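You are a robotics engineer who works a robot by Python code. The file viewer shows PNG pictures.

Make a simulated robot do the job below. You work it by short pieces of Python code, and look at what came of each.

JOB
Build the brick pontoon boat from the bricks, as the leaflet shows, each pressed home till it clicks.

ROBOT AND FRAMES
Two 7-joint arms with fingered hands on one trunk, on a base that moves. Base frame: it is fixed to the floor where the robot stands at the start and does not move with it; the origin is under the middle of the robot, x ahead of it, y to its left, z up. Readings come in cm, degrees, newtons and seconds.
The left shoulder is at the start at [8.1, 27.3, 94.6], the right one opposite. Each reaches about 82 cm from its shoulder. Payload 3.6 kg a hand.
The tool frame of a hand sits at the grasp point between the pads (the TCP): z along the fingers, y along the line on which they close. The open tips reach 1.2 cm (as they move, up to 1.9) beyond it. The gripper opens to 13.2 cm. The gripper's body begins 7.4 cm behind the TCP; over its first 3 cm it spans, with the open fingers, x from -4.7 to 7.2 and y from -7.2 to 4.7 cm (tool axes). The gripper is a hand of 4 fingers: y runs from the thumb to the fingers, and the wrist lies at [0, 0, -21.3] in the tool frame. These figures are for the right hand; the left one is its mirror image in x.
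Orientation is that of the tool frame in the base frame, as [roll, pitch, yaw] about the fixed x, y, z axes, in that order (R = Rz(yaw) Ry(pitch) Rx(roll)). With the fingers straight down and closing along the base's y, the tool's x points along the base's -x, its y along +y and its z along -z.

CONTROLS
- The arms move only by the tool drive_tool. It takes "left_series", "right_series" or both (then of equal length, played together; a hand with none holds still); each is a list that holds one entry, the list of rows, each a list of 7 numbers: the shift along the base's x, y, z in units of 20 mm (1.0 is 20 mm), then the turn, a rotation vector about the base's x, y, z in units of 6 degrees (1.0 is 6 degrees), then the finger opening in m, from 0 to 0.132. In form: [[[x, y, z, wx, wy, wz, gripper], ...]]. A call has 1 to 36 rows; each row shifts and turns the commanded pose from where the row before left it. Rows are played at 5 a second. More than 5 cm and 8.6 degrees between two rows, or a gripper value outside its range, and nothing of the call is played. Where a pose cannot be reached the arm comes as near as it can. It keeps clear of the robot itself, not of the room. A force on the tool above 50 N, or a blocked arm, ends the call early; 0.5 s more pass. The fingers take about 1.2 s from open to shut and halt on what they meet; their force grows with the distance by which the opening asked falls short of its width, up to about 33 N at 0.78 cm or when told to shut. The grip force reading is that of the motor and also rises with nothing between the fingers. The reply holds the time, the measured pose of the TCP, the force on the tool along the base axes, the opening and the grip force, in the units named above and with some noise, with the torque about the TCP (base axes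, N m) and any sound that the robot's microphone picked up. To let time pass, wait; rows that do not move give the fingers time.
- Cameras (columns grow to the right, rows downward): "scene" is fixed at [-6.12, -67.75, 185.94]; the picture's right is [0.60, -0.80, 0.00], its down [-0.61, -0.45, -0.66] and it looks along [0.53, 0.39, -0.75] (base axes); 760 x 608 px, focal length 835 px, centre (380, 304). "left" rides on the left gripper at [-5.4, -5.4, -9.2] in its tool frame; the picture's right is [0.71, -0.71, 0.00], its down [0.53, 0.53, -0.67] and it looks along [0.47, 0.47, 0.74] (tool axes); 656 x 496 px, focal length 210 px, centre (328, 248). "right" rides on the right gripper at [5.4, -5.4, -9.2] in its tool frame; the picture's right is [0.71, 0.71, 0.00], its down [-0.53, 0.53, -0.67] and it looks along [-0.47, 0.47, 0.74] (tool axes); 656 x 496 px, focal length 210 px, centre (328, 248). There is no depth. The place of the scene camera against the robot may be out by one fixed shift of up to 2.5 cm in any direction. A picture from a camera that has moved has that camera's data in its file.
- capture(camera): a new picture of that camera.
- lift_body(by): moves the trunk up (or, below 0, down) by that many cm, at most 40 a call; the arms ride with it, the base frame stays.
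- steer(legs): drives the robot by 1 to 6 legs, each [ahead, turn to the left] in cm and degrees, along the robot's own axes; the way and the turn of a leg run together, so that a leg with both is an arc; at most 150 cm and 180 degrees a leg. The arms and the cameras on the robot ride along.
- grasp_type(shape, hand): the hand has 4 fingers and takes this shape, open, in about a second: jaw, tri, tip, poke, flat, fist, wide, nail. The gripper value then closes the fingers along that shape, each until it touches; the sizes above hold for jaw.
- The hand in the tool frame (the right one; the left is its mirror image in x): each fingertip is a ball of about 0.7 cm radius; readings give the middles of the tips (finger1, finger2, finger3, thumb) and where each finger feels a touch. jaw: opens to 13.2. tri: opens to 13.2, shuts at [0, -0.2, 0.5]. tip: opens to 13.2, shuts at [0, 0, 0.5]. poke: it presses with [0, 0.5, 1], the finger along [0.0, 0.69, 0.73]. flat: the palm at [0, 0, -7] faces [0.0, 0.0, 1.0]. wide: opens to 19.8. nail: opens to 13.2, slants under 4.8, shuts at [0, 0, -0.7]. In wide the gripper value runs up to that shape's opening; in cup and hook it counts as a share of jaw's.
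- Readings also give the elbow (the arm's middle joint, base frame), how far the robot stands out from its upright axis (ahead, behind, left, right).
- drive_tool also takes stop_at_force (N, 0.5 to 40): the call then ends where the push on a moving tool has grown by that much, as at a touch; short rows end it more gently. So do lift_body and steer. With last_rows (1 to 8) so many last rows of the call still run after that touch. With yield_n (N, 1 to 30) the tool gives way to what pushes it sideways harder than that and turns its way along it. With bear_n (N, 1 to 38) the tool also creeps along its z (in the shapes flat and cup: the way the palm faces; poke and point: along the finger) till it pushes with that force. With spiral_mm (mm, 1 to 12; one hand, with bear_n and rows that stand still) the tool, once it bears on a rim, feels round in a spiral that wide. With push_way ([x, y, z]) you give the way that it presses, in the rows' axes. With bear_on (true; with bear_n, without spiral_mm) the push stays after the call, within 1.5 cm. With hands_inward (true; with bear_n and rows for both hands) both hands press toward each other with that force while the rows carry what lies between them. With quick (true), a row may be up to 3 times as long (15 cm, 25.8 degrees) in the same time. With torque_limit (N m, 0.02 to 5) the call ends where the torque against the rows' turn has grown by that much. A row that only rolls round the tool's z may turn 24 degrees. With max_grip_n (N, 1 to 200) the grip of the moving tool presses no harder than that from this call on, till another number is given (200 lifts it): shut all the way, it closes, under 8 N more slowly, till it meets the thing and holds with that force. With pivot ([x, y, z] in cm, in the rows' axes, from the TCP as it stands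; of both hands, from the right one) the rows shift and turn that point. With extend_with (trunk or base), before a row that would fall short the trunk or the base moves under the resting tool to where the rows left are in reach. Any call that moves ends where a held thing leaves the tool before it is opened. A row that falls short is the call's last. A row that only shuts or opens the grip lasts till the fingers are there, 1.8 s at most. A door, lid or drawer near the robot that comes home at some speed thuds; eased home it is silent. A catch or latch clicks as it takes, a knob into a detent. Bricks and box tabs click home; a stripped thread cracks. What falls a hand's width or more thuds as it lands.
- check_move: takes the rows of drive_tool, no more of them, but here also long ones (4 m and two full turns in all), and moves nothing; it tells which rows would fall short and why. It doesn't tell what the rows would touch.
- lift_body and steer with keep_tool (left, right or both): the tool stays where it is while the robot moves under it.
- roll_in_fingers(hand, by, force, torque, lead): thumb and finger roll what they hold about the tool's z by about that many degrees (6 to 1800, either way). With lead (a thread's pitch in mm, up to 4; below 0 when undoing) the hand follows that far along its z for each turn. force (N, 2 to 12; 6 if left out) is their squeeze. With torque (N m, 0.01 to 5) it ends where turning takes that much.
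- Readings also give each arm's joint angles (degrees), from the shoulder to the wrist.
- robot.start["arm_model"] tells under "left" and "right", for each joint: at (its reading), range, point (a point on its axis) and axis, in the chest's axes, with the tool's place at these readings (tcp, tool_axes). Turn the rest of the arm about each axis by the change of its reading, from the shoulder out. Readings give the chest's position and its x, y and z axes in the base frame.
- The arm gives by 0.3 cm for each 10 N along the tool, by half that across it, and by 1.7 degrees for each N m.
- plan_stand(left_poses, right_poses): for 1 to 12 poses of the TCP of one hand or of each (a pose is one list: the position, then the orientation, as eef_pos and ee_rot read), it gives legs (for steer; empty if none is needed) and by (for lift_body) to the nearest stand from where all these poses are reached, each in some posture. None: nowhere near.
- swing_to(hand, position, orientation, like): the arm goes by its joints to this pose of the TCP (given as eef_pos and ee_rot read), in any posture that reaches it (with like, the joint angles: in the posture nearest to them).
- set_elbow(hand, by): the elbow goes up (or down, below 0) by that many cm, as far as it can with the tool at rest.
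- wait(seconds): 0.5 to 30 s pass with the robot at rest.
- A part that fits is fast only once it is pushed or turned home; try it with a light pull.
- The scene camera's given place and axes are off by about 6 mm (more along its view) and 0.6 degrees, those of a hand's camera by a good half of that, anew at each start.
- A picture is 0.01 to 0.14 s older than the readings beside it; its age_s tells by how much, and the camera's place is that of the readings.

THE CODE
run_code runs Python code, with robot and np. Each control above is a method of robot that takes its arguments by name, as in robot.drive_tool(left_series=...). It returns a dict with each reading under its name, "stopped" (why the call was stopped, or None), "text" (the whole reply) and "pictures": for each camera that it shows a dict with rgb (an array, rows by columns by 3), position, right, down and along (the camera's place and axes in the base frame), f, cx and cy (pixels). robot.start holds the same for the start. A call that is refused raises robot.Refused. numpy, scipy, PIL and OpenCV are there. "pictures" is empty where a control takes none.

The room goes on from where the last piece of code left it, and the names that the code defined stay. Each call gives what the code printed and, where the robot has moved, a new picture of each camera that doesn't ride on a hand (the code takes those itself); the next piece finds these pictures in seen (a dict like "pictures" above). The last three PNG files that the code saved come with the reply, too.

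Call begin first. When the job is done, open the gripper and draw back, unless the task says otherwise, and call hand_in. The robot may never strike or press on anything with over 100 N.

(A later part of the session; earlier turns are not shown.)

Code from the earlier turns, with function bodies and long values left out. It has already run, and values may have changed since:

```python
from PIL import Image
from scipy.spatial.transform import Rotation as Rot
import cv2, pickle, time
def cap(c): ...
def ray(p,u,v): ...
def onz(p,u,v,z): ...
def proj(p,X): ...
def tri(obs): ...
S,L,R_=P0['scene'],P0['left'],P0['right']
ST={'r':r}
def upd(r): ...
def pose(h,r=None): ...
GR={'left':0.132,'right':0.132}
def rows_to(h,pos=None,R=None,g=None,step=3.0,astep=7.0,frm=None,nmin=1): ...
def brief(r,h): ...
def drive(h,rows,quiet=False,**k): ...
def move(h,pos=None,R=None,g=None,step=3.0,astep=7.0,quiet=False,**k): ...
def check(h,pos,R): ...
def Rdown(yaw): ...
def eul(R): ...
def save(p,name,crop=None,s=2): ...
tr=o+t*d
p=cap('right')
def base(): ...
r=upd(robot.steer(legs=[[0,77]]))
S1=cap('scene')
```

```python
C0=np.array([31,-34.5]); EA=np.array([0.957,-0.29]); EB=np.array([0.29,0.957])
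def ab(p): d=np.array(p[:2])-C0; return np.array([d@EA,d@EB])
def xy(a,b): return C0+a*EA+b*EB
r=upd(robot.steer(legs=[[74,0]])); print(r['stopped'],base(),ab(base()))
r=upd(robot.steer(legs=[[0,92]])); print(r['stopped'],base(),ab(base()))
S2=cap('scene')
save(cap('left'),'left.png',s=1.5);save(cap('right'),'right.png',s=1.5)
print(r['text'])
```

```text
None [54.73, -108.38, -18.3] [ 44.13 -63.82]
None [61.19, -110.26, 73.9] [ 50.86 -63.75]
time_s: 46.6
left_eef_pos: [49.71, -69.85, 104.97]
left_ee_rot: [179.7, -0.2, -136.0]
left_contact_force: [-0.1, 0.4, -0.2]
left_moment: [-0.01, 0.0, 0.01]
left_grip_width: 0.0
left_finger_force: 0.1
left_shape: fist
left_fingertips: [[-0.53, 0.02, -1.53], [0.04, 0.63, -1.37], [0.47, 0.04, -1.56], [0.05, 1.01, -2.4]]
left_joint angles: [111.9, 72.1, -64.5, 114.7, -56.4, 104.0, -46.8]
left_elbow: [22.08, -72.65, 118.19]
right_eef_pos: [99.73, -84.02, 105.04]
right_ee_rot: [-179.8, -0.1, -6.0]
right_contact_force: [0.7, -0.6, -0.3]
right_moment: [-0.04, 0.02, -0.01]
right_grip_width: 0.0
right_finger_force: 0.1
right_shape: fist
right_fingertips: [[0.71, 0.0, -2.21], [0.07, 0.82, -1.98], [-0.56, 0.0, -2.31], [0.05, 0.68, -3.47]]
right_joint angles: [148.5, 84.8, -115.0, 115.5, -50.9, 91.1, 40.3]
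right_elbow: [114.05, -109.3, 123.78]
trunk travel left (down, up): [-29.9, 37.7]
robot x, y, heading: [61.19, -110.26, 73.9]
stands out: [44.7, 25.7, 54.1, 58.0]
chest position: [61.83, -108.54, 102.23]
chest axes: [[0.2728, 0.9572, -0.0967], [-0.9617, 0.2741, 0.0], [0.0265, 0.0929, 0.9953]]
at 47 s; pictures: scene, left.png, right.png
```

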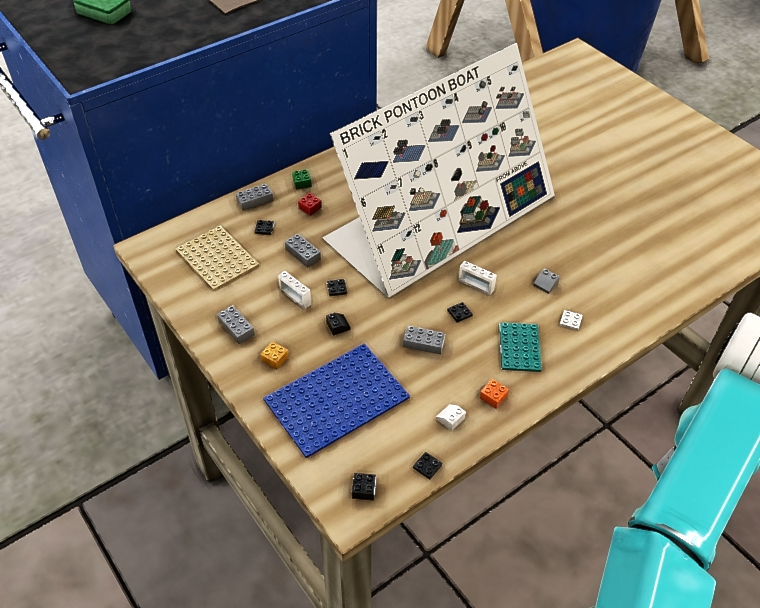

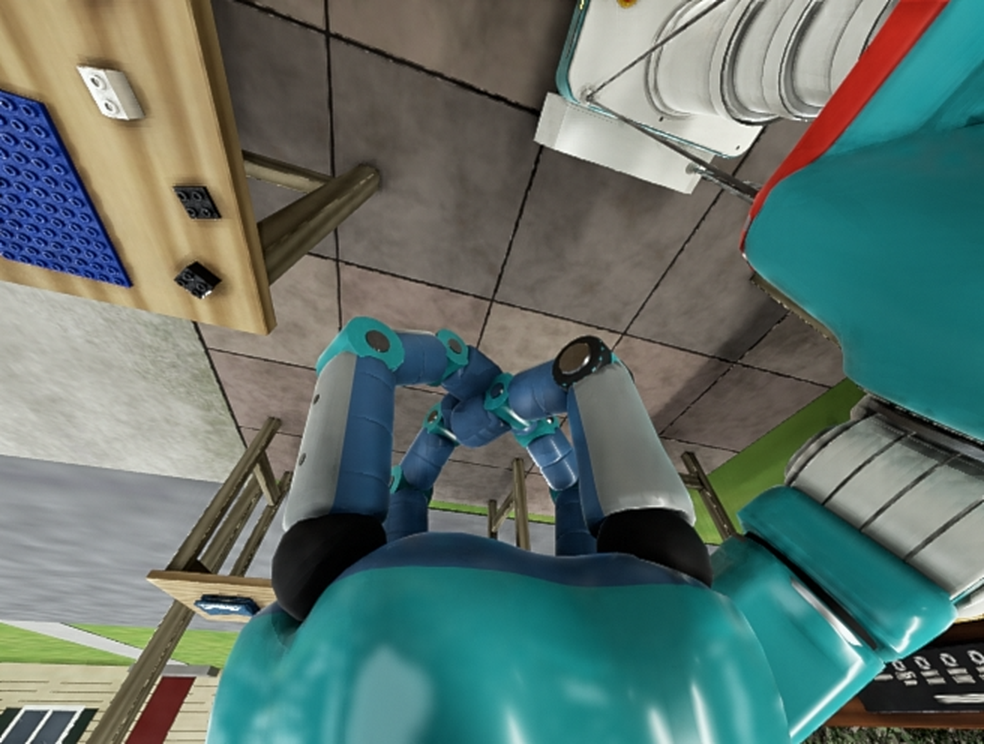

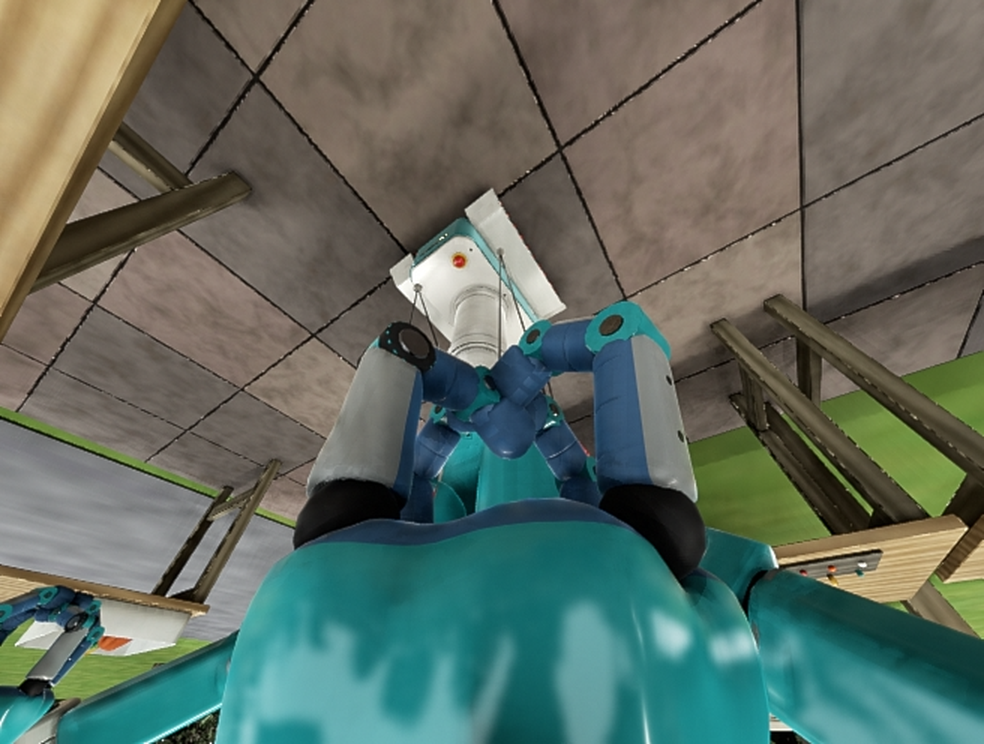

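```python
for h in ['left','right']:
    r=upd(robot.grasp_type(shape='jaw',hand=h)); GR[h]=0.132
z6=[0]*6
r=upd(robot.drive_tool(left_series=[[z6+[0.03]]],right_series=[[z6+[0.03]]])); GR['left']=GR['right']=0.03
print(r['left_fingertips'],r['right_fingertips'])
r=upd(robot.steer(legs=[[32,0]])); print(r['stopped'],base(),ab(base()))
print(r['text'])
save(cap('left'),'left.png',s=1.5);save(cap('right'),'right.png',s=1.5)
```

```text
[[-1.78, 0.03, 0.49], [0.06, 1.93, 0.48], [1.9, -0.02, 0.54], [0.04, -2.04, 0.51]] [[2.02, 0.05, 0.51], [-0.14, 2.08, 0.51], [-2.11, 0.08, 0.44], [-0.01, -2.19, 0.45]]
None [69.73, -79.2, 73.9] [ 50.03 -31.55]
time_s: 53.7
left_eef_pos: [58.53, -38.98, 105.03]
left_ee_rot: [179.7, -0.2, -136.1]
left_contact_force: [0.5, -0.2, 0.0]
left_moment: [-0.02, -0.01, 0.03]
left_grip_width: 2.93
left_finger_force: 0.0
left_shape: jaw
left_fingertips: [[-2.12, -0.02, 0.47], [0.02, 2.07, 0.52], [2.12, 0.06, 0.47], [0.08, -2.22, 0.48]]
left_joint angles: [111.7, 72.1, -64.4, 114.7, -56.5, 103.9, -46.8]
left_elbow: [30.98, -41.44, 117.87]
right_eef_pos: [108.47, -53.12, 104.88]
right_ee_rot: [-179.8, -0.2, -6.0]
right_contact_force: [0.1, 0.4, -0.3]
right_moment: [0.02, 0.02, 0.01]
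right_grip_width: 3.02
right_finger_force: 0.1
right_shape: jaw
right_fingertips: [[2.21, 0.12, 0.46], [0.06, 2.16, 0.46], [-2.11, 0.08, 0.44], [-0.01, -2.19, 0.45]]
right_joint angles: [148.4, 84.8, -114.8, 115.6, -51.0, 91.1, 40.4]
right_elbow: [122.85, -78.17, 124.21]
trunk travel left (down, up): [-29.9, 37.7]
robot x, y, heading: [69.73, -79.2, 73.9]
stands out: [44.7, 26.0, 54.1, 58.0]
chest position: [70.63, -77.47, 102.24]
chest axes: [[0.2743, 0.9568, -0.0965], [-0.9613, 0.2756, 0.0], [0.0266, 0.0927, 0.9953]]
at 54 s; pictures: scene, left.png, right.png
```

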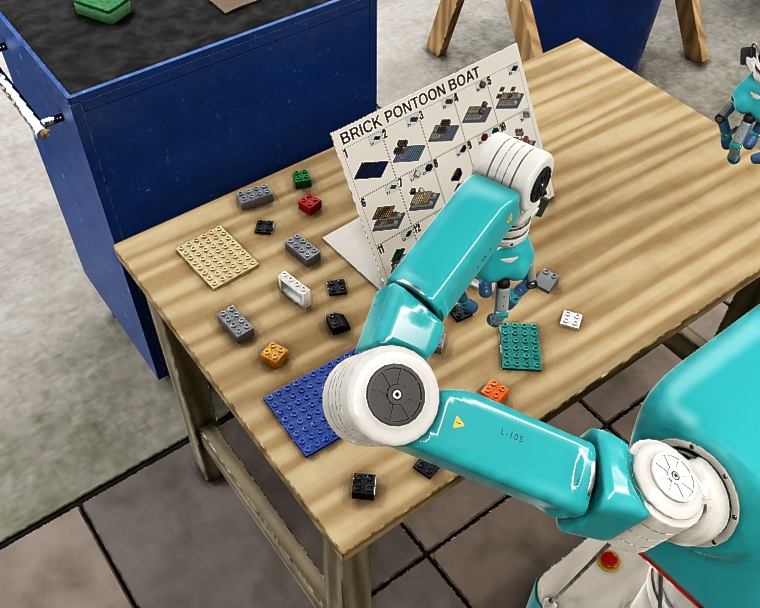

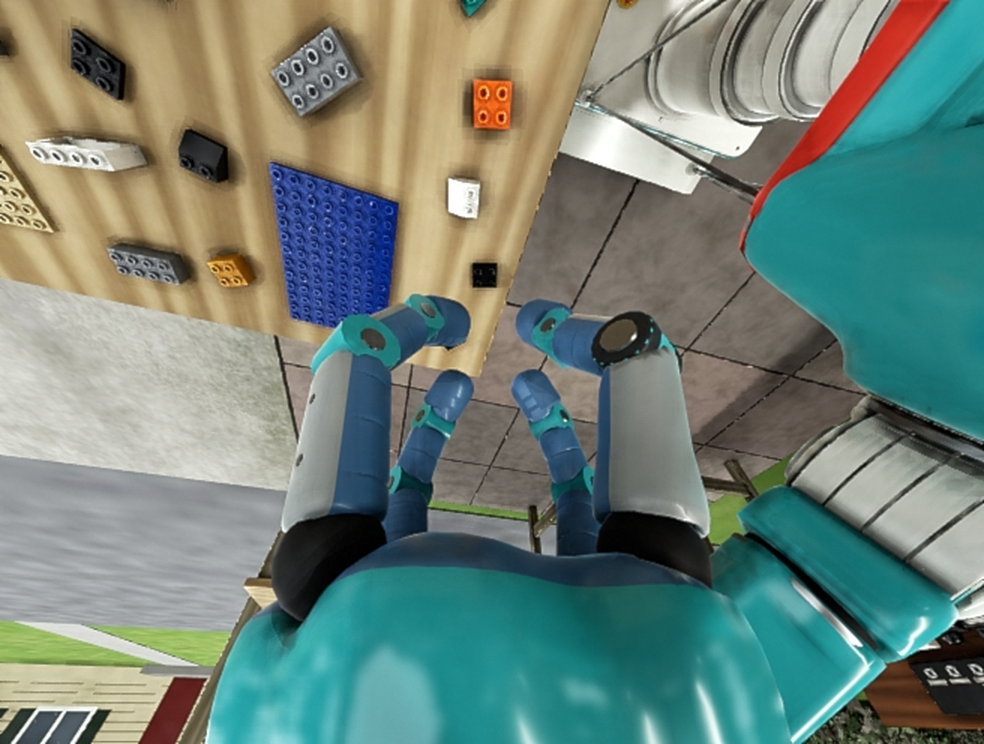

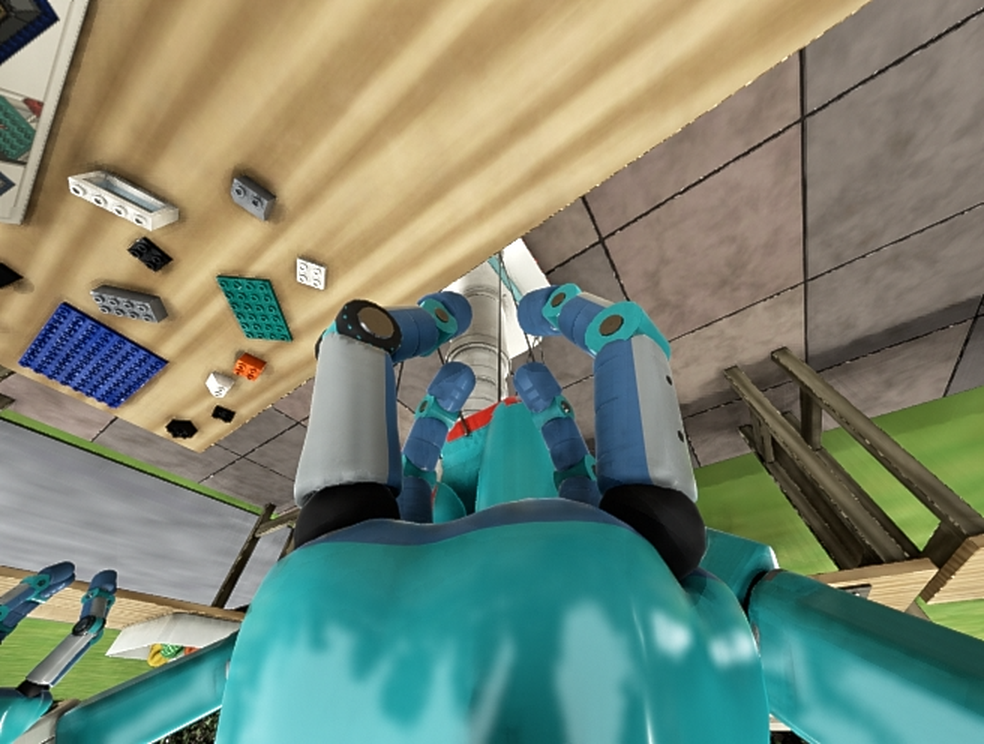

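```python
CAMOFF={'right':np.array([5.4,-5.4,-9.2]),'left':np.array([-5.4,-5.4,-9.2])}
def Rlook(h,zdir,cdir):
    z=np.array(zdir,float);z/=np.linalg.norm(z)
    c=np.array(cdir,float);c-=z*(c@z);c/=np.linalg.norm(c)
    ct=CAMOFF[h]*[1,1,0];ct/=np.linalg.norm(ct)
    A=np.stack([ct,np.cross([0,0,1],ct),[0,0,1]],1);B=np.stack([c,np.cross(z,c),z],1)
    return Rot.from_matrix(B@A.T)
def tcp_for_cam(h,cpos,R): return np.array(cpos)-R.apply(CAMOFF[h])
def rectify(p,O,ex,ey,w,hh,ppc,interp=cv2.INTER_CUBIC):
    # O: top-left corner, ex: right, ey: down (3D unit), size in cm
    xs=(np.arange(int(w*ppc))+0.5)/ppc; ys=(np.arange(int(hh*ppc))+0.5)/ppc
    X=np.array(O)[None,None]+xs[None,:,None]*np.array(ex)+ys[:,None,None]*np.array(ey)
    uv=proj(p,X).astype(np.float32)-0.5
    uv[((X-p['position'])@p['along'])<=0]=-100
    return cv2.remap(p['rgb'],uv[...,0],uv[...,1],interp)
bl=onz(S,388,297,75); br=onz(S,554,197,75)
Le=(br-bl)/np.linalg.norm(br-bl); Lu=tr-br; Lu-=Le*(Lu@Le); LH=np.linalg.norm(Lu); Lu/=LH; Ln=np.cross(Le,Lu)
print(bl,br,Le,Lu,Ln,LH)
def Lpt(s,t,d=0): return bl+s*Le+t*Lu+d*Ln
Rr=Rlook('right',-Ln,Lu)
tp=tcp_for_cam('right',Lpt(27,24,24),Rr); print(tp,eul(Rr))
check('right',tp,Rr)
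```

```text
[ 73.58 -10.46  75.  ] [114.51 -21.27  75.  ] [ 0.97 -0.26 -0.  ] [0.13 0.48 0.87] [-0.22 -0.84  0.5 ] 30.77637821527633
[ 98.5  -21.84  96.57] [-129.23836235682083, -37.75853912251733, 11.773515095928849]
every row is in reach
right fingertips at the last pose, as now bent (base frame): [[100.3, -21.0, 97.7], [99.9, -22.5, 95.0], [97.0, -21.7, 95.0], [97.3, -20.2, 97.7]]
at 54 s; pictures: scene
```

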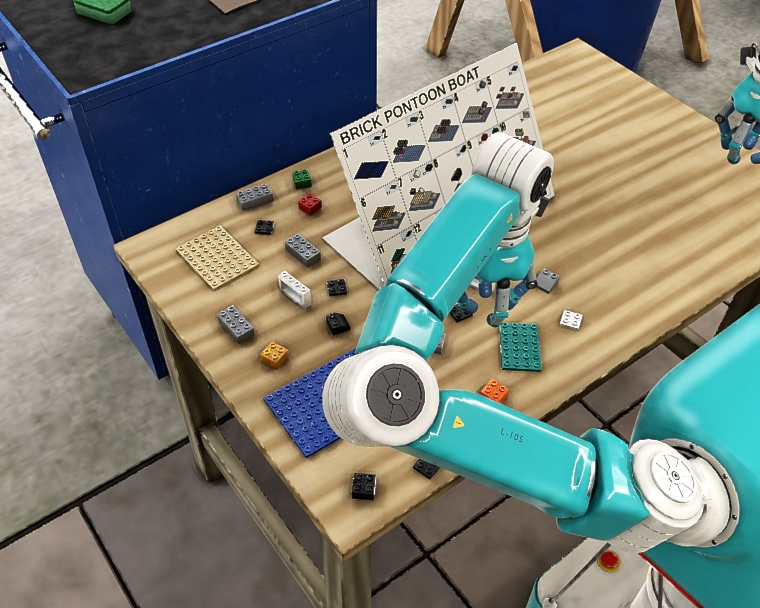

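```python
r=move('left',[*xy(15,2),105],None)
r=move('right',tp,Rr); print(r['right_joint angles'],r['right_elbow'])
LP=[cap('right')]; p=LP[-1]
save(p,'right.png',s=1.5)
Image.fromarray(rectify(p,Lpt(-2,33),Le,-Lu,46,35,28)).save('rect.png')
```

```text
left t=55.2 pos=[46.03, -36.84, 104.95] rot=[179.6, -0.1, -136.2] F=[-0.2, -1.3, -0.4] M=[0.0, 0.04, 0.02] w=2.93 gf=0.0 | left joints allow a turn about the tool's z of: [110.0, -240.0]
right t=58.0 pos=[98.44, -21.72, 96.72] rot=[-129.4, -37.7, 12.0] F=[-0.2, 0.5, -0.1] M=[0.02, -0.01, -0.01] w=3.02 gf=0.1 | right joints allow a turn about the tool's z of: [160.0, -260.0]
[127.2, 43.1, -118.4, 102.8, -131.5, 52.4, 65.6] [110.57, -58.05, 121.77]
at 58 s; pictures: scene, right.png, rect.png
```

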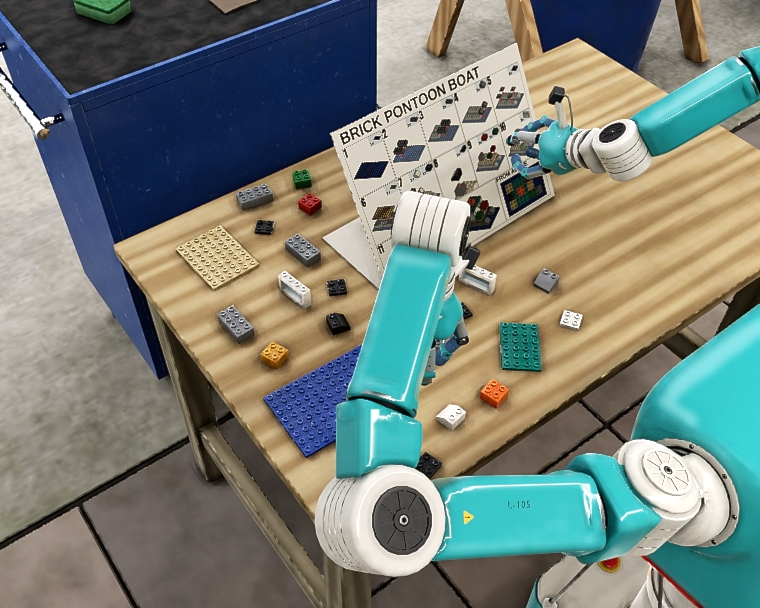

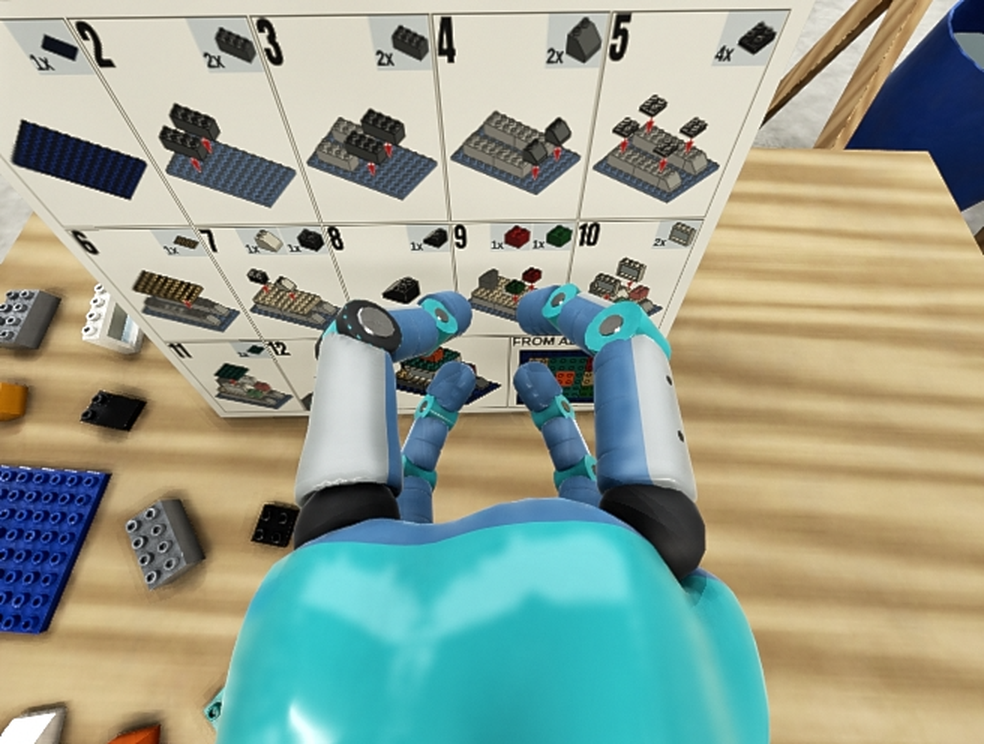

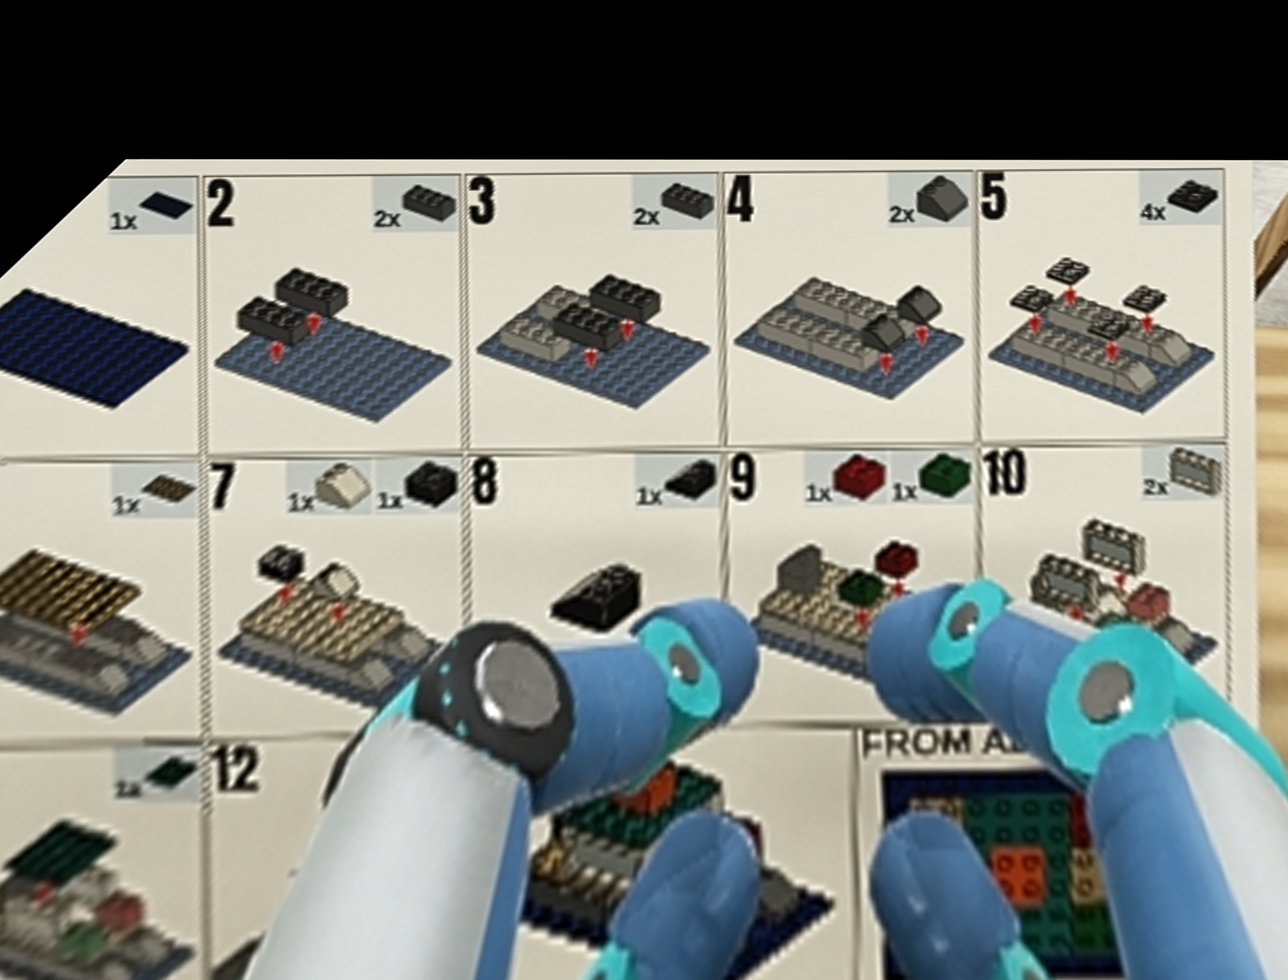

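```python
r=move('right',tcp_for_cam('right',Lpt(15,24,24),Rr),Rr); print(r['right_joint angles'],r['right_elbow'])
LP.append(cap('right'))
def match_tri(p1,p2,O,ex,ey,w,hh,ppc=20):
    a=cv2.cvtColor(rectify(p1,O,ex,ey,w,hh,ppc),cv2.COLOR_RGB2GRAY);b=cv2.cvtColor(rectify(p2,O,ex,ey,w,hh,ppc),cv2.COLOR_RGB2GRAY)
    sift=cv2.SIFT_create();k1,d1=sift.detectAndCompute(a,None);k2,d2=sift.detectAndCompute(b,None)
    out=[]
    for m,n in cv2.BFMatcher().knnMatch(d1,d2,k=2):
        if m.distance<0.7*n.distance:
            uv=[]
            for p,k in [(p1,k1[m.queryIdx]),(p2,k2[m.trainIdx])]:
                X=O+ex*(k.pt[0]+.5)/ppc+ey*(k.pt[1]+.5)/ppc; uv.append((p,*proj(p,X)))
            if uv[0][2]>190 or uv[1][2]>190: continue
            X,e=tri(uv)
            if np.abs(e).max()<2: out.append(X)
    return np.array(out)
X=match_tri(LP[0],LP[1],Lpt(-2,33),Le,-Lu,46,35)
loc=np.stack([(X-bl)@Le,(X-bl)@Lu,(X-bl)@Ln],1); print(len(loc),np.median(loc,0))
m=np.abs(loc[:,2]-np.median(loc[:,2]))<1.5
co=np.linalg.lstsq(np.c_[loc[m,:2],np.ones(m.sum())],loc[m,2],rcond=None)[0]; print(co,m.sum(),np.std(np.c_[loc[m,:2],np.ones(m.sum())]@co-loc[m,2]))
```

```text
right t=59.4 pos=[86.95, -18.87, 96.42] rot=[-129.4, -37.6, 12.0] F=[0.0, 0.3, -0.2] M=[0.02, 0.01, 0.02] w=3.02 gf=0.2 | right joints allow a turn about the tool's z of: [150.0, -150.0]
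[126.7, 24.7, -112.0, 87.7, -122.2, 57.9, 63.4] [101.54, -54.04, 120.23]
546 [25.19 21.52  2.74]
[-0.02 -0.    3.35] 483 0.11882835870649253
at 59 s; pictures: scene
```

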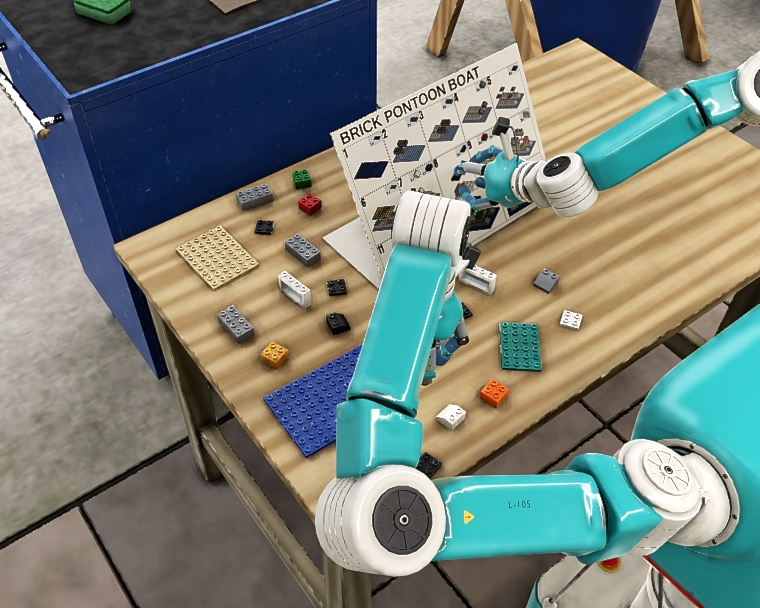

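```python
print(co.tolist())
bl=bl+Ln*co[2]; Le=Le+Ln*co[0]; Le/=np.linalg.norm(Le); Lu=Lu+Ln*co[1]; Lu-=Le*(Lu@Le); Lu/=np.linalg.norm(Lu); Ln=np.cross(Le,Lu)
Rr=Rlook('right',-Ln,Lu)
def capavg(c,n=3):
    ps=[cap(c) for i in range(n)]
    p=dict(ps[-1]); p['rgb']=np.mean([q['rgb'] for q in ps],0).round().astype(np.uint8)
    for k in ['position','right','down','along']: p[k]=np.mean([q[k] for q in ps],0)
    return p
PAN={}
def shoot(name,s,t,R,d=13):
    r=move('right',tcp_for_cam('right',Lpt(s,t,d),R),R,step=2,quiet=True,stop_at_force=5)
    robot.wait(seconds=0.5)
    PAN[name]=capavg('right'); return r
for i,s in [(2,12.5),(3,20.6),(4,28.7),(5,36.8)]:
    r=shoot(i,s,23.5,Rr); brief(r,'right')
def panel(name,s,t,w=9,hh=7,ppc=70): return rectify(PAN[name],Lpt(s-w/2,t+hh/2),Le,-Lu,w,hh,ppc,cv2.INTER_LANCZOS4)
ims=[panel(i,s,21.5) for i,s in [(2,12.5),(3,20.6),(4,28.7),(5,36.8)]]
Image.fromarray(np.vstack([np.hstack(ims[:2]),np.hstack(ims[2:])])).save('rect.png')
```

```text
[-0.02093948685453514, -0.0015355479437826614, 3.349145005495918]
right t=63.2 pos=[86.09, -11.69, 91.99] rot=[-128.9, -37.4, 12.3] F=[-0.4, -0.1, 0.0] M=[0.03, 0.0, -0.01] w=3.02 gf=0.1 | right joints allow a turn about the tool's z of: [150.0, -50.0]
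right t=67.6 pos=[94.34, -13.72, 92.19] rot=[-128.9, -37.3, 12.8] F=[0.6, 0.3, 0.3] M=[-0.02, 0.01, 0.02] w=3.02 gf=0.1 | right joints allow a turn about the tool's z of: [160.0, -250.0]
right t=71.7 pos=[101.95, -15.76, 92.07] rot=[-128.9, -37.2, 12.8] F=[-0.8, 0.2, 0.9] M=[-0.02, -0.02, 0.0] w=3.02 gf=0.1 | right joints allow a turn about the tool's z of: [170.0, -260.0]
right t=75.8 pos=[109.82, -17.43, 91.98] rot=[-129.1, -37.2, 12.2] F=[-0.2, -0.1, -0.3] M=[0.0, 0.03, 0.01] w=3.02 gf=0.1 | right joints allow a turn about the tool's z of: [180.0, -260.0]
at 76 s; pictures: scene, rect.png
```

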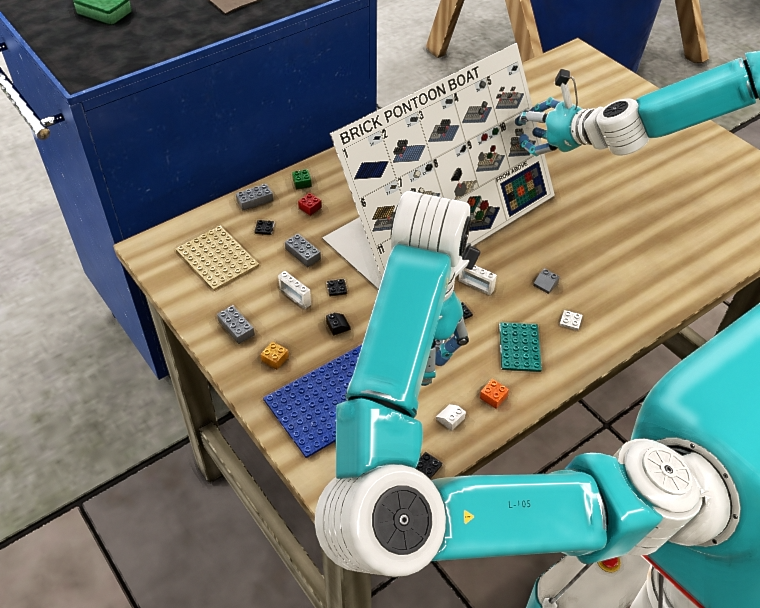

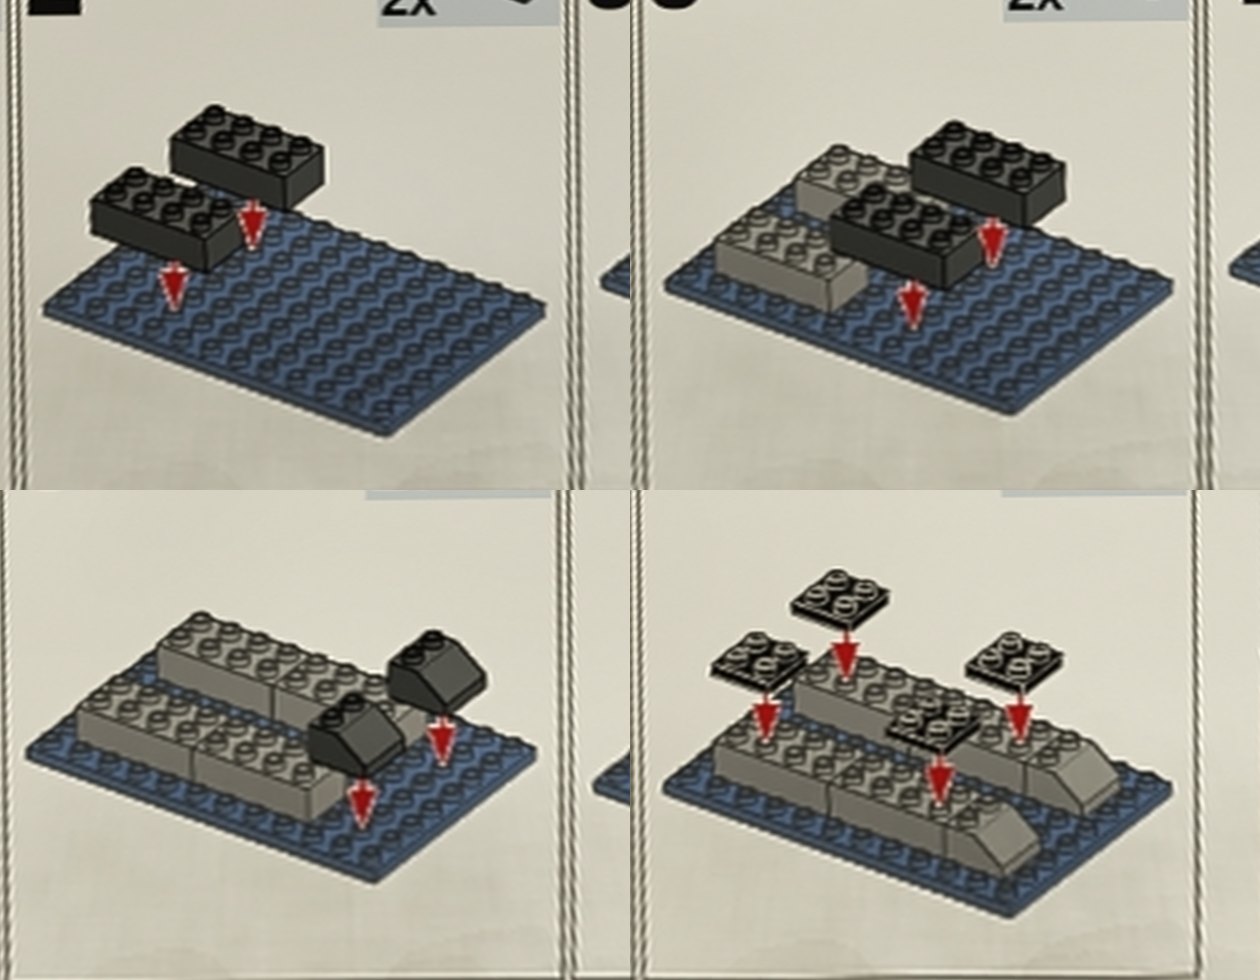

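```python
for i,s in [(10,36.8),(9,28.7),(8,20.6),(7,12.5),(6,6)]:
    r=shoot(i,s,15.3,Rr); brief(r,'right')
ims=[panel(i,s,13,9,8.6) for i,s in [(6,4.4),(7,12.5),(9,28.7),(10,36.8),(8,20.6)]]
Image.fromarray(np.vstack([np.hstack(ims[:2]),np.hstack(ims[2:4])])).save('rect.png')
Image.fromarray(ims[4]).save('rect2.png')
```

```text
right t=80.0 pos=[108.81, -21.34, 84.73] rot=[-129.0, -37.2, 12.8] F=[0.6, 0.3, 0.7] M=[0.02, -0.02, 0.02] w=3.02 gf=0.0 | right joints allow a turn about the tool's z of: [160.0, -270.0]
right t=84.2 pos=[100.9, -19.66, 85.05] rot=[-129.1, -37.3, 12.8] F=[0.1, 0.0, -0.2] M=[0.01, -0.01, 0.0] w=3.02 gf=0.0 | right joints allow a turn about the tool's z of: [150.0, -280.0]
right t=88.3 pos=[93.05, -17.74, 84.87] rot=[-128.7, -37.1, 12.5] F=[0.3, 0.3, -0.2] M=[0.02, -0.01, 0.01] w=3.02 gf=0.0 | right joints allow a turn about the tool's z of: [140.0, -90.0]
right t=92.4 pos=[85.29, -15.63, 84.96] rot=[-129.4, -37.2, 12.8] F=[0.2, 0.0, 0.4] M=[-0.01, -0.02, -0.03] w=3.02 gf=0.1 | right joints allow a turn about the tool's z of: [130.0, -60.0]
right t=96.0 pos=[78.86, -14.29, 85.3] rot=[-128.9, -36.9, 12.5] F=[-0.1, 0.3, 0.7] M=[-0.02, -0.01, 0.0] w=3.02 gf=0.1 | right joints allow a turn about the tool's z of: [130.0, 0.0]
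at 97 s; pictures: scene, rect.png, rect2.png
```

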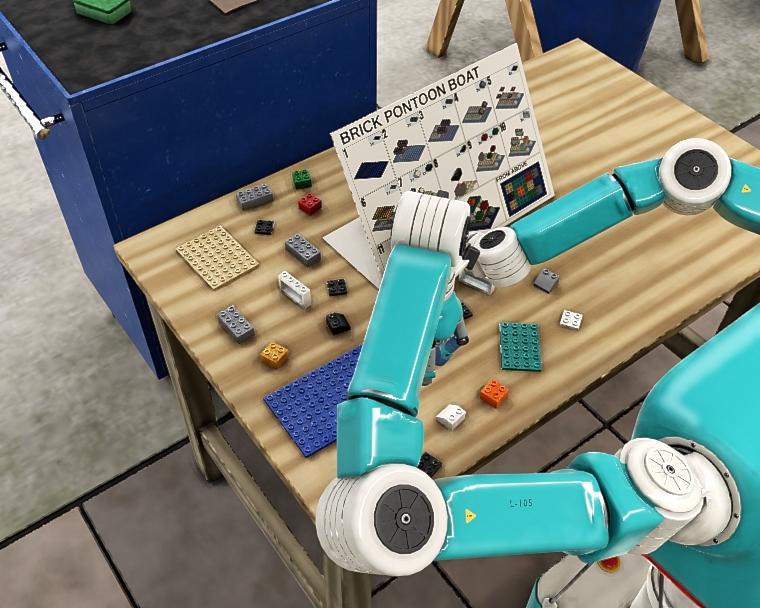

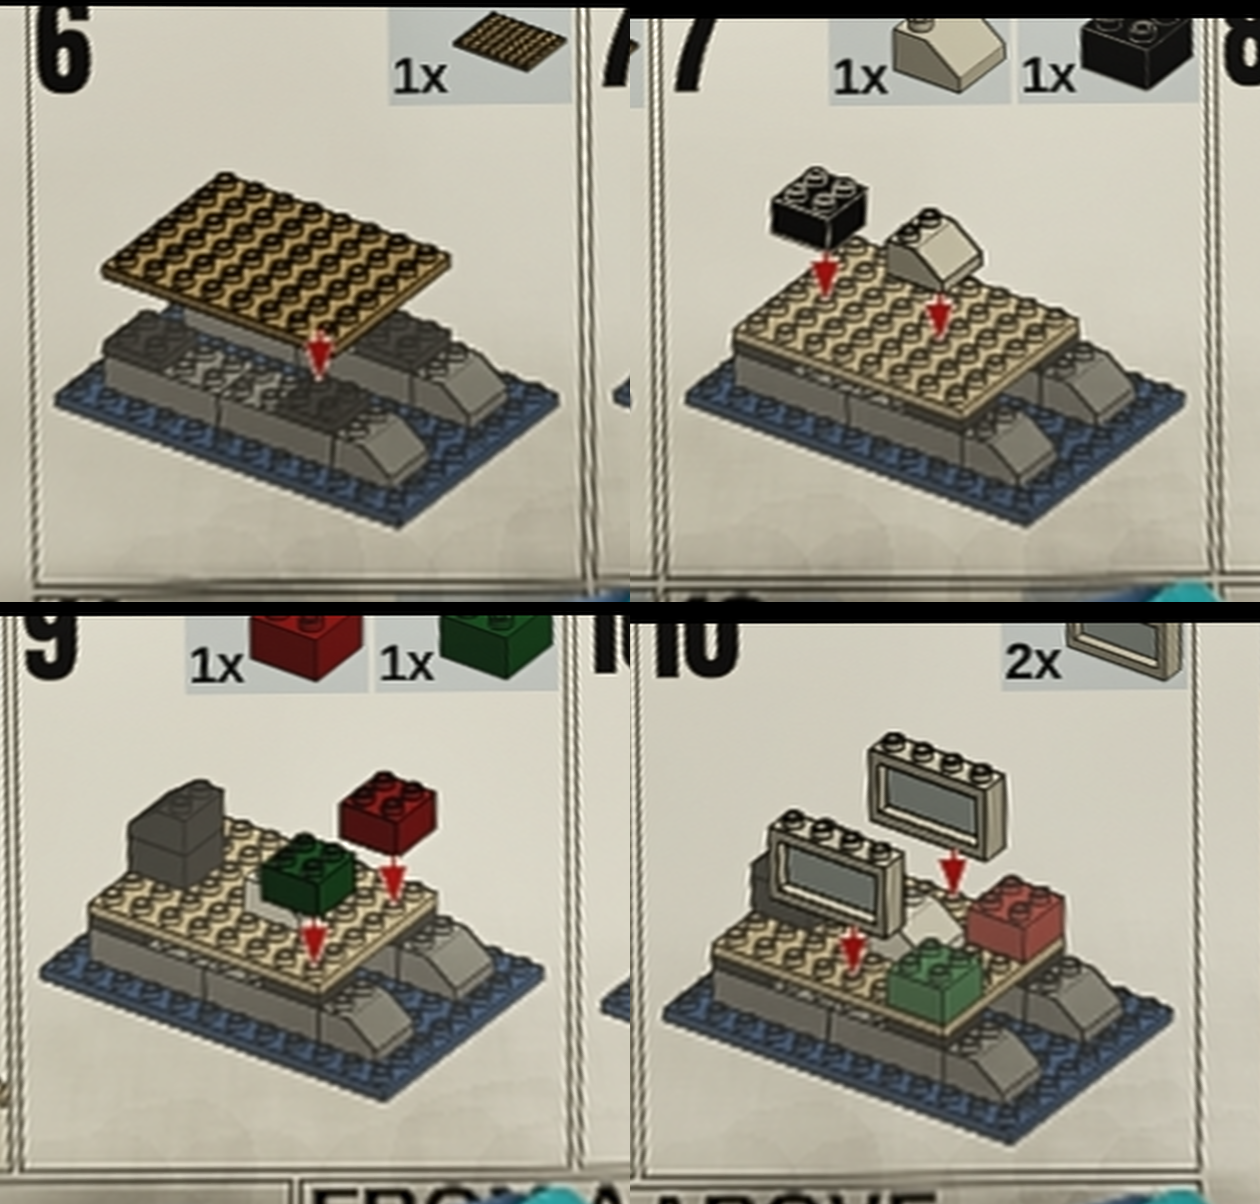

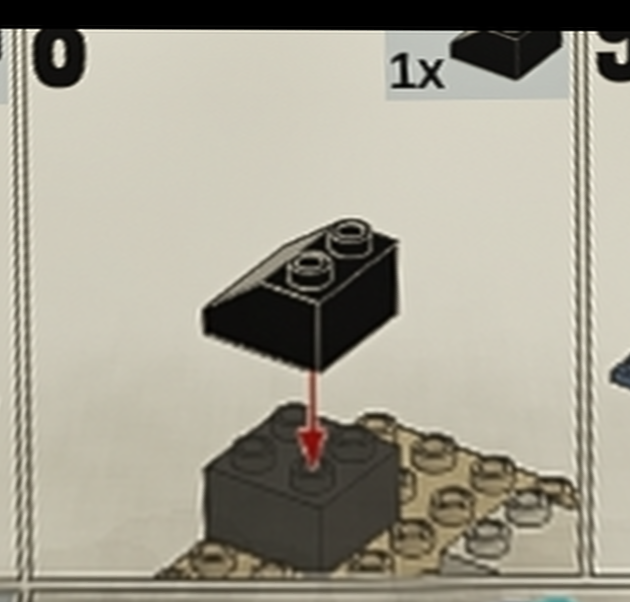

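```python
r=move('right',tcp_for_cam('right',Lpt(24,20,19),Rr),Rr)
R2=Rlook('right',-Ln,Le)
check('right',pose('right')[0],R2)
r=move('right',None,R2); print(r['right_joint angles'])
for nm,s in [('top',38.5),('fin',25),('12',14.5),('11',9)]:
    check('right',tcp_for_cam('right',Lpt(s,7,13),R2),R2)
```

```text
right t=98.5 pos=[95.89, -21.2, 91.88] rot=[-128.9, -36.9, 12.6] F=[0.8, 0.0, -0.6] M=[0.02, -0.01, 0.0] w=3.02 gf=0.2 | right joints allow a turn about the tool's z of: [150.0, -270.0]
every row is in reach
right fingertips at the last pose, as now bent (base frame): [[97.2, -21.8, 90.4], [94.2, -21.0, 90.4], [94.6, -19.6, 93.1], [97.6, -20.3, 93.1]]
right t=101.6 pos=[95.8, -21.07, 92.02] rot=[-129.3, 37.9, -40.7] F=[-0.4, -0.5, -0.1] M=[0.02, -0.02, 0.01] w=3.02 gf=0.0 | right joints allow a turn about the tool's z of: [60.0, -360.0]
[94.0, 41.5, -82.0, 101.0, -147.3, 73.4, 136.3]
every row is in reach
right fingertips at the last pose, as now bent (base frame): [[104.4, -21.1, 82.7], [101.3, -20.4, 82.8], [101.8, -18.9, 85.4], [104.7, -19.6, 85.4]]
every row is in reach
right fingertips at the last pose, as now bent (base frame): [[91.3, -17.9, 82.9], [88.2, -17.2, 82.9], [88.7, -15.7, 85.5], [91.6, -16.4, 85.6]]
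every row is in reach
right fingertips at the last pose, as now bent (base frame): [[81.1, -15.4, 83.0], [78.0, -14.7, 83.0], [78.5, -13.2, 85.6], [81.4, -13.9, 85.7]]
right hand would fall short: row 5 (row 5: the arm would meet the robot's body; short by 2.0 cm and 0.0 degrees; the last pose is in reach with the trunk moved by -25.0 cm; with extend_with the robot looks for a place from which the rows are in reach)
right fingertips at the last pose, as now bent (base frame): [[75.7, -14.1, 83.0], [72.7, -13.4, 83.1], [73.1, -11.9, 85.7], [76.1, -12.6, 85.7]]
at 102 s; pictures: scene
```

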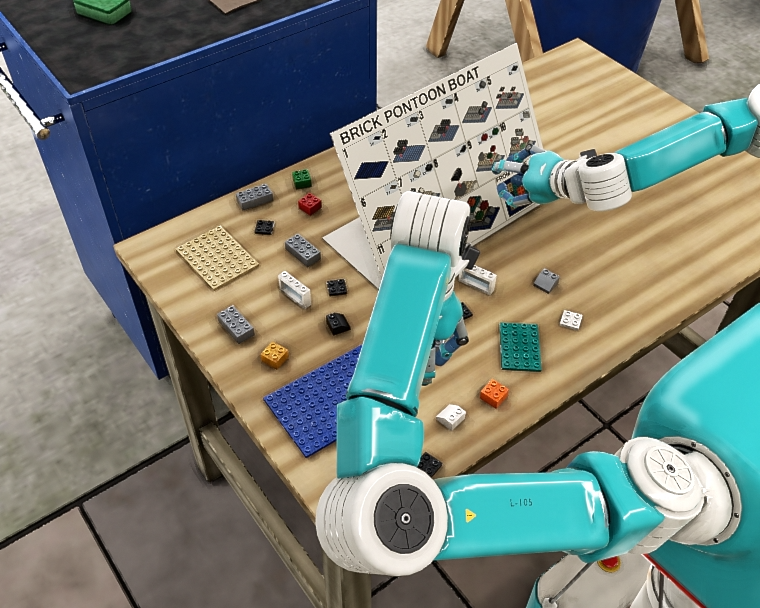

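```python
for nm,s in [('top',40),('fin',28),('12',15.5),('11',11.8)]:
    r=shoot(nm,s,7.5,R2); brief(r,'right')
r=move('right',tcp_for_cam('right',Lpt(24,20,22),R2),R2)
ims=[panel(i,s,4,12,9.5,52) for i,s in [('11',5.5),('12',12.5),('fin',24.5),('top',36)]]
Image.fromarray(np.vstack([np.hstack(ims[:2]),np.hstack(ims[2:4])])).save('rect.png')
pickle.dump((PAN,bl,Le,Lu,Ln),open('pan.pkl','wb'))
```

```text
right t=106.8 pos=[104.47, -20.43, 84.77] rot=[-129.3, 38.2, -39.9] F=[-0.2, -0.7, 0.3] M=[-0.04, -0.03, 0.0] w=3.02 gf=0.0 | right joints allow a turn about the tool's z of: [60.0, -360.0]
right t=112.5 pos=[92.85, -17.81, 84.76] rot=[-129.9, 38.2, -40.9] F=[-0.3, -0.3, 0.3] M=[0.0, 0.01, 0.0] w=3.02 gf=0.0 | right joints allow a turn about the tool's z of: [50.0, -180.0]
right t=118.4 pos=[80.71, -14.87, 85.06] rot=[-129.9, 38.2, -40.9] F=[0.1, 0.2, 0.0] M=[0.01, -0.02, 0.05] w=3.02 gf=0.1 | right joints allow a turn about the tool's z of: [40.0, -120.0]
right t=120.9 pos=[76.92, -13.71, 85.02] rot=[-129.3, 38.6, -40.5] F=[0.1, -0.2, 0.2] M=[-0.02, 0.0, 0.0] w=3.02 gf=0.2 | right joints allow a turn about the tool's z of: [40.0, -20.0]
right t=123.3 pos=[88.8, -18.16, 100.11] rot=[-129.9, 38.3, -40.8] F=[-0.2, 0.5, 0.1] M=[-0.01, -0.01, 0.0] w=3.02 gf=0.1 | right joints allow a turn about the tool's z of: [70.0, -330.0]
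at 123 s; pictures: scene, rect.png
```

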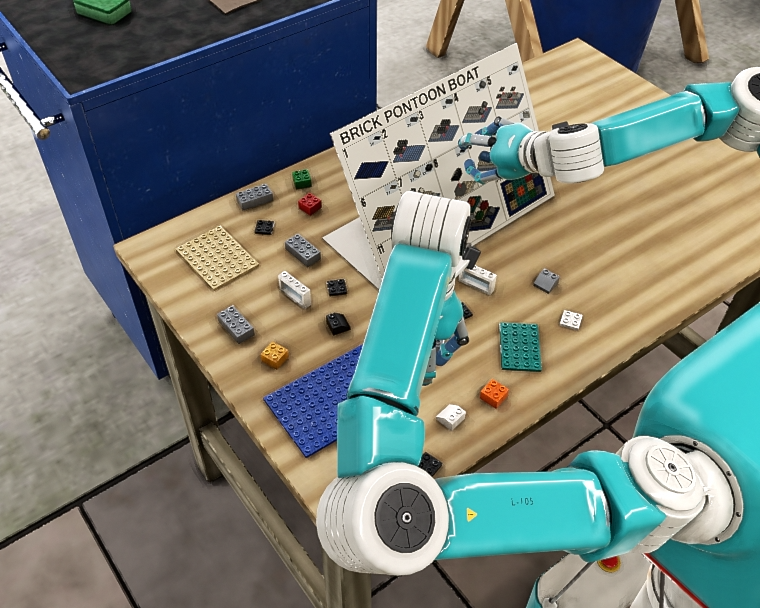

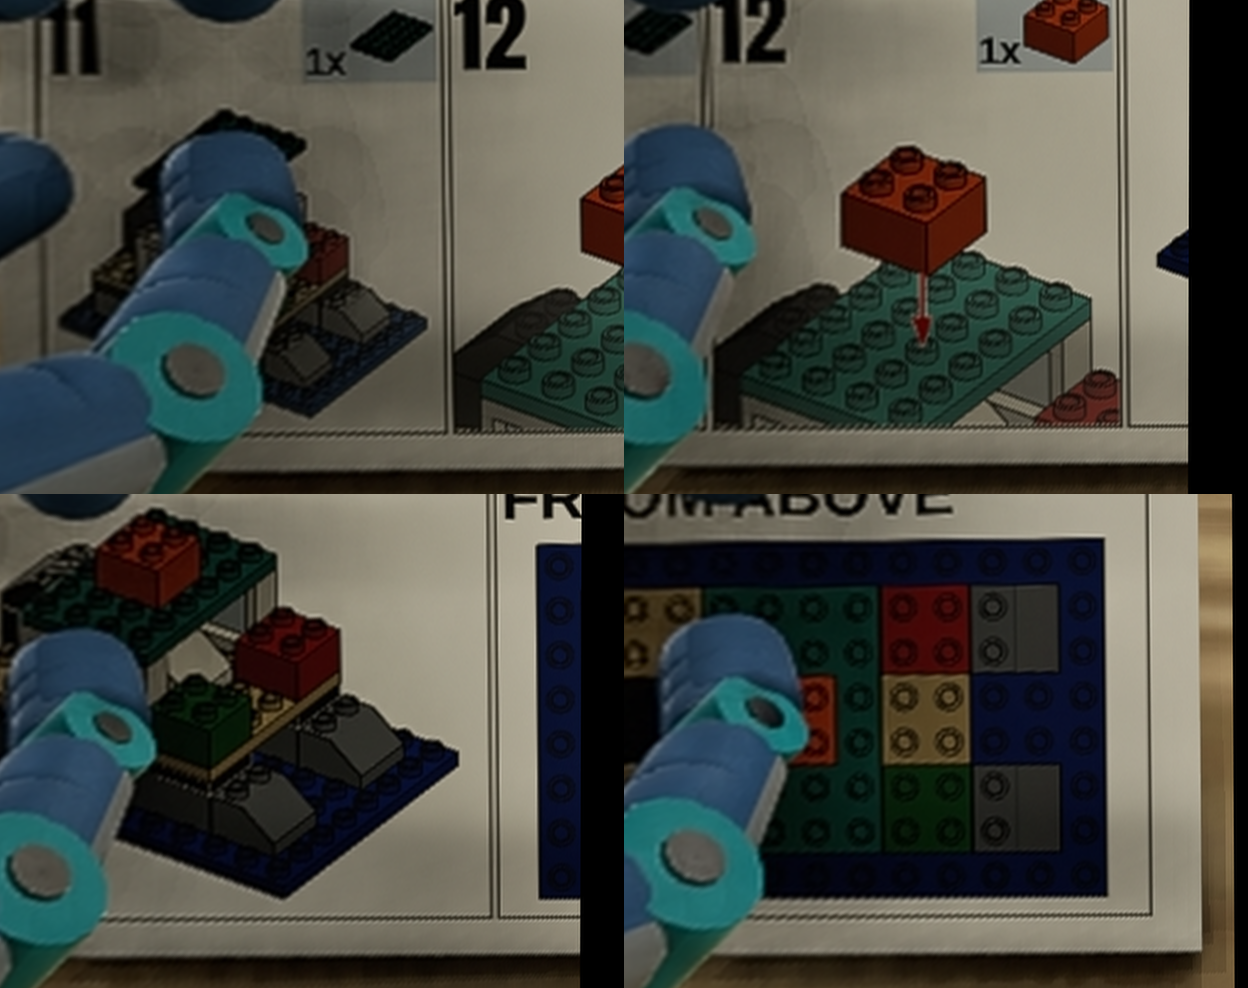

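```python
r=move('right',[92,-22,112],Rr)
R3=Rlook('right',[0.05,0.2,-1],[-0.29,-0.957,0])
check('right',[95,-12,114],R3)
R4=Rlook('right',[0.29*0.5,0.957*0.5,-1],[0.957,-0.29,0])
check('right',[96,-6,112],R4)
R5=Rlook('right',[0.29*1.2,0.957*1.2,-1],[0,0,1])
check('right',[96,-3,112],R5)
```

```text
right t=126.4 pos=[92.1, -22.08, 112.2] rot=[-129.6, -37.2, 13.1] F=[-0.3, 0.3, 0.5] M=[0.0, 0.0, -0.05] w=3.02 gf=0.0 | right joints allow a turn about the tool's z of: [170.0, -210.0]
right hand would fall short: row 10, 11, 12, 13, 14, 15 (row 10: the arm is stretched; short by 0.8 cm and 11.0 degrees; no clear posture reaches the last pose from here; it does with the base 20.0 cm ahead and 0.0 to the left; with extend_with the robot looks for a place from which the rows are in reach)
right fingertips at the last pose, as now bent (base frame): [[93.0, -12.9, 113.0], [93.9, -10.0, 113.7], [96.8, -11.0, 113.6], [96.0, -13.9, 113.0]]
right hand would fall short: row 5, 6, 7, 8, 9 (row 5: the arm is stretched; short by 0.4 cm and 2.0 degrees; no clear posture reaches the last pose from here; it does with the base 20.0 cm ahead and 0.0 to the left; with extend_with the robot looks for a place from which the rows are in reach)
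right fingertips at the last pose, as now bent (base frame): [[97.1, -7.6, 110.7], [94.1, -6.6, 110.7], [95.0, -4.1, 112.1], [97.9, -4.9, 112.1]]
right hand would fall short: row 3, 4 (row 3: the arm is stretched; short by 0.8 cm and 0.0 degrees; no clear posture reaches the last pose from here; it does with the base 10.0 cm ahead and 0.0 to the left and the trunk moved by 15.0; with extend_with the robot looks for a place from which the rows are in reach)
right fingertips at the last pose, as now bent (base frame): [[97.9, -2.1, 112.7], [97.3, -4.0, 110.3], [94.4, -3.1, 110.4], [94.9, -1.2, 112.7]]
at 126 s; pictures: scene
```

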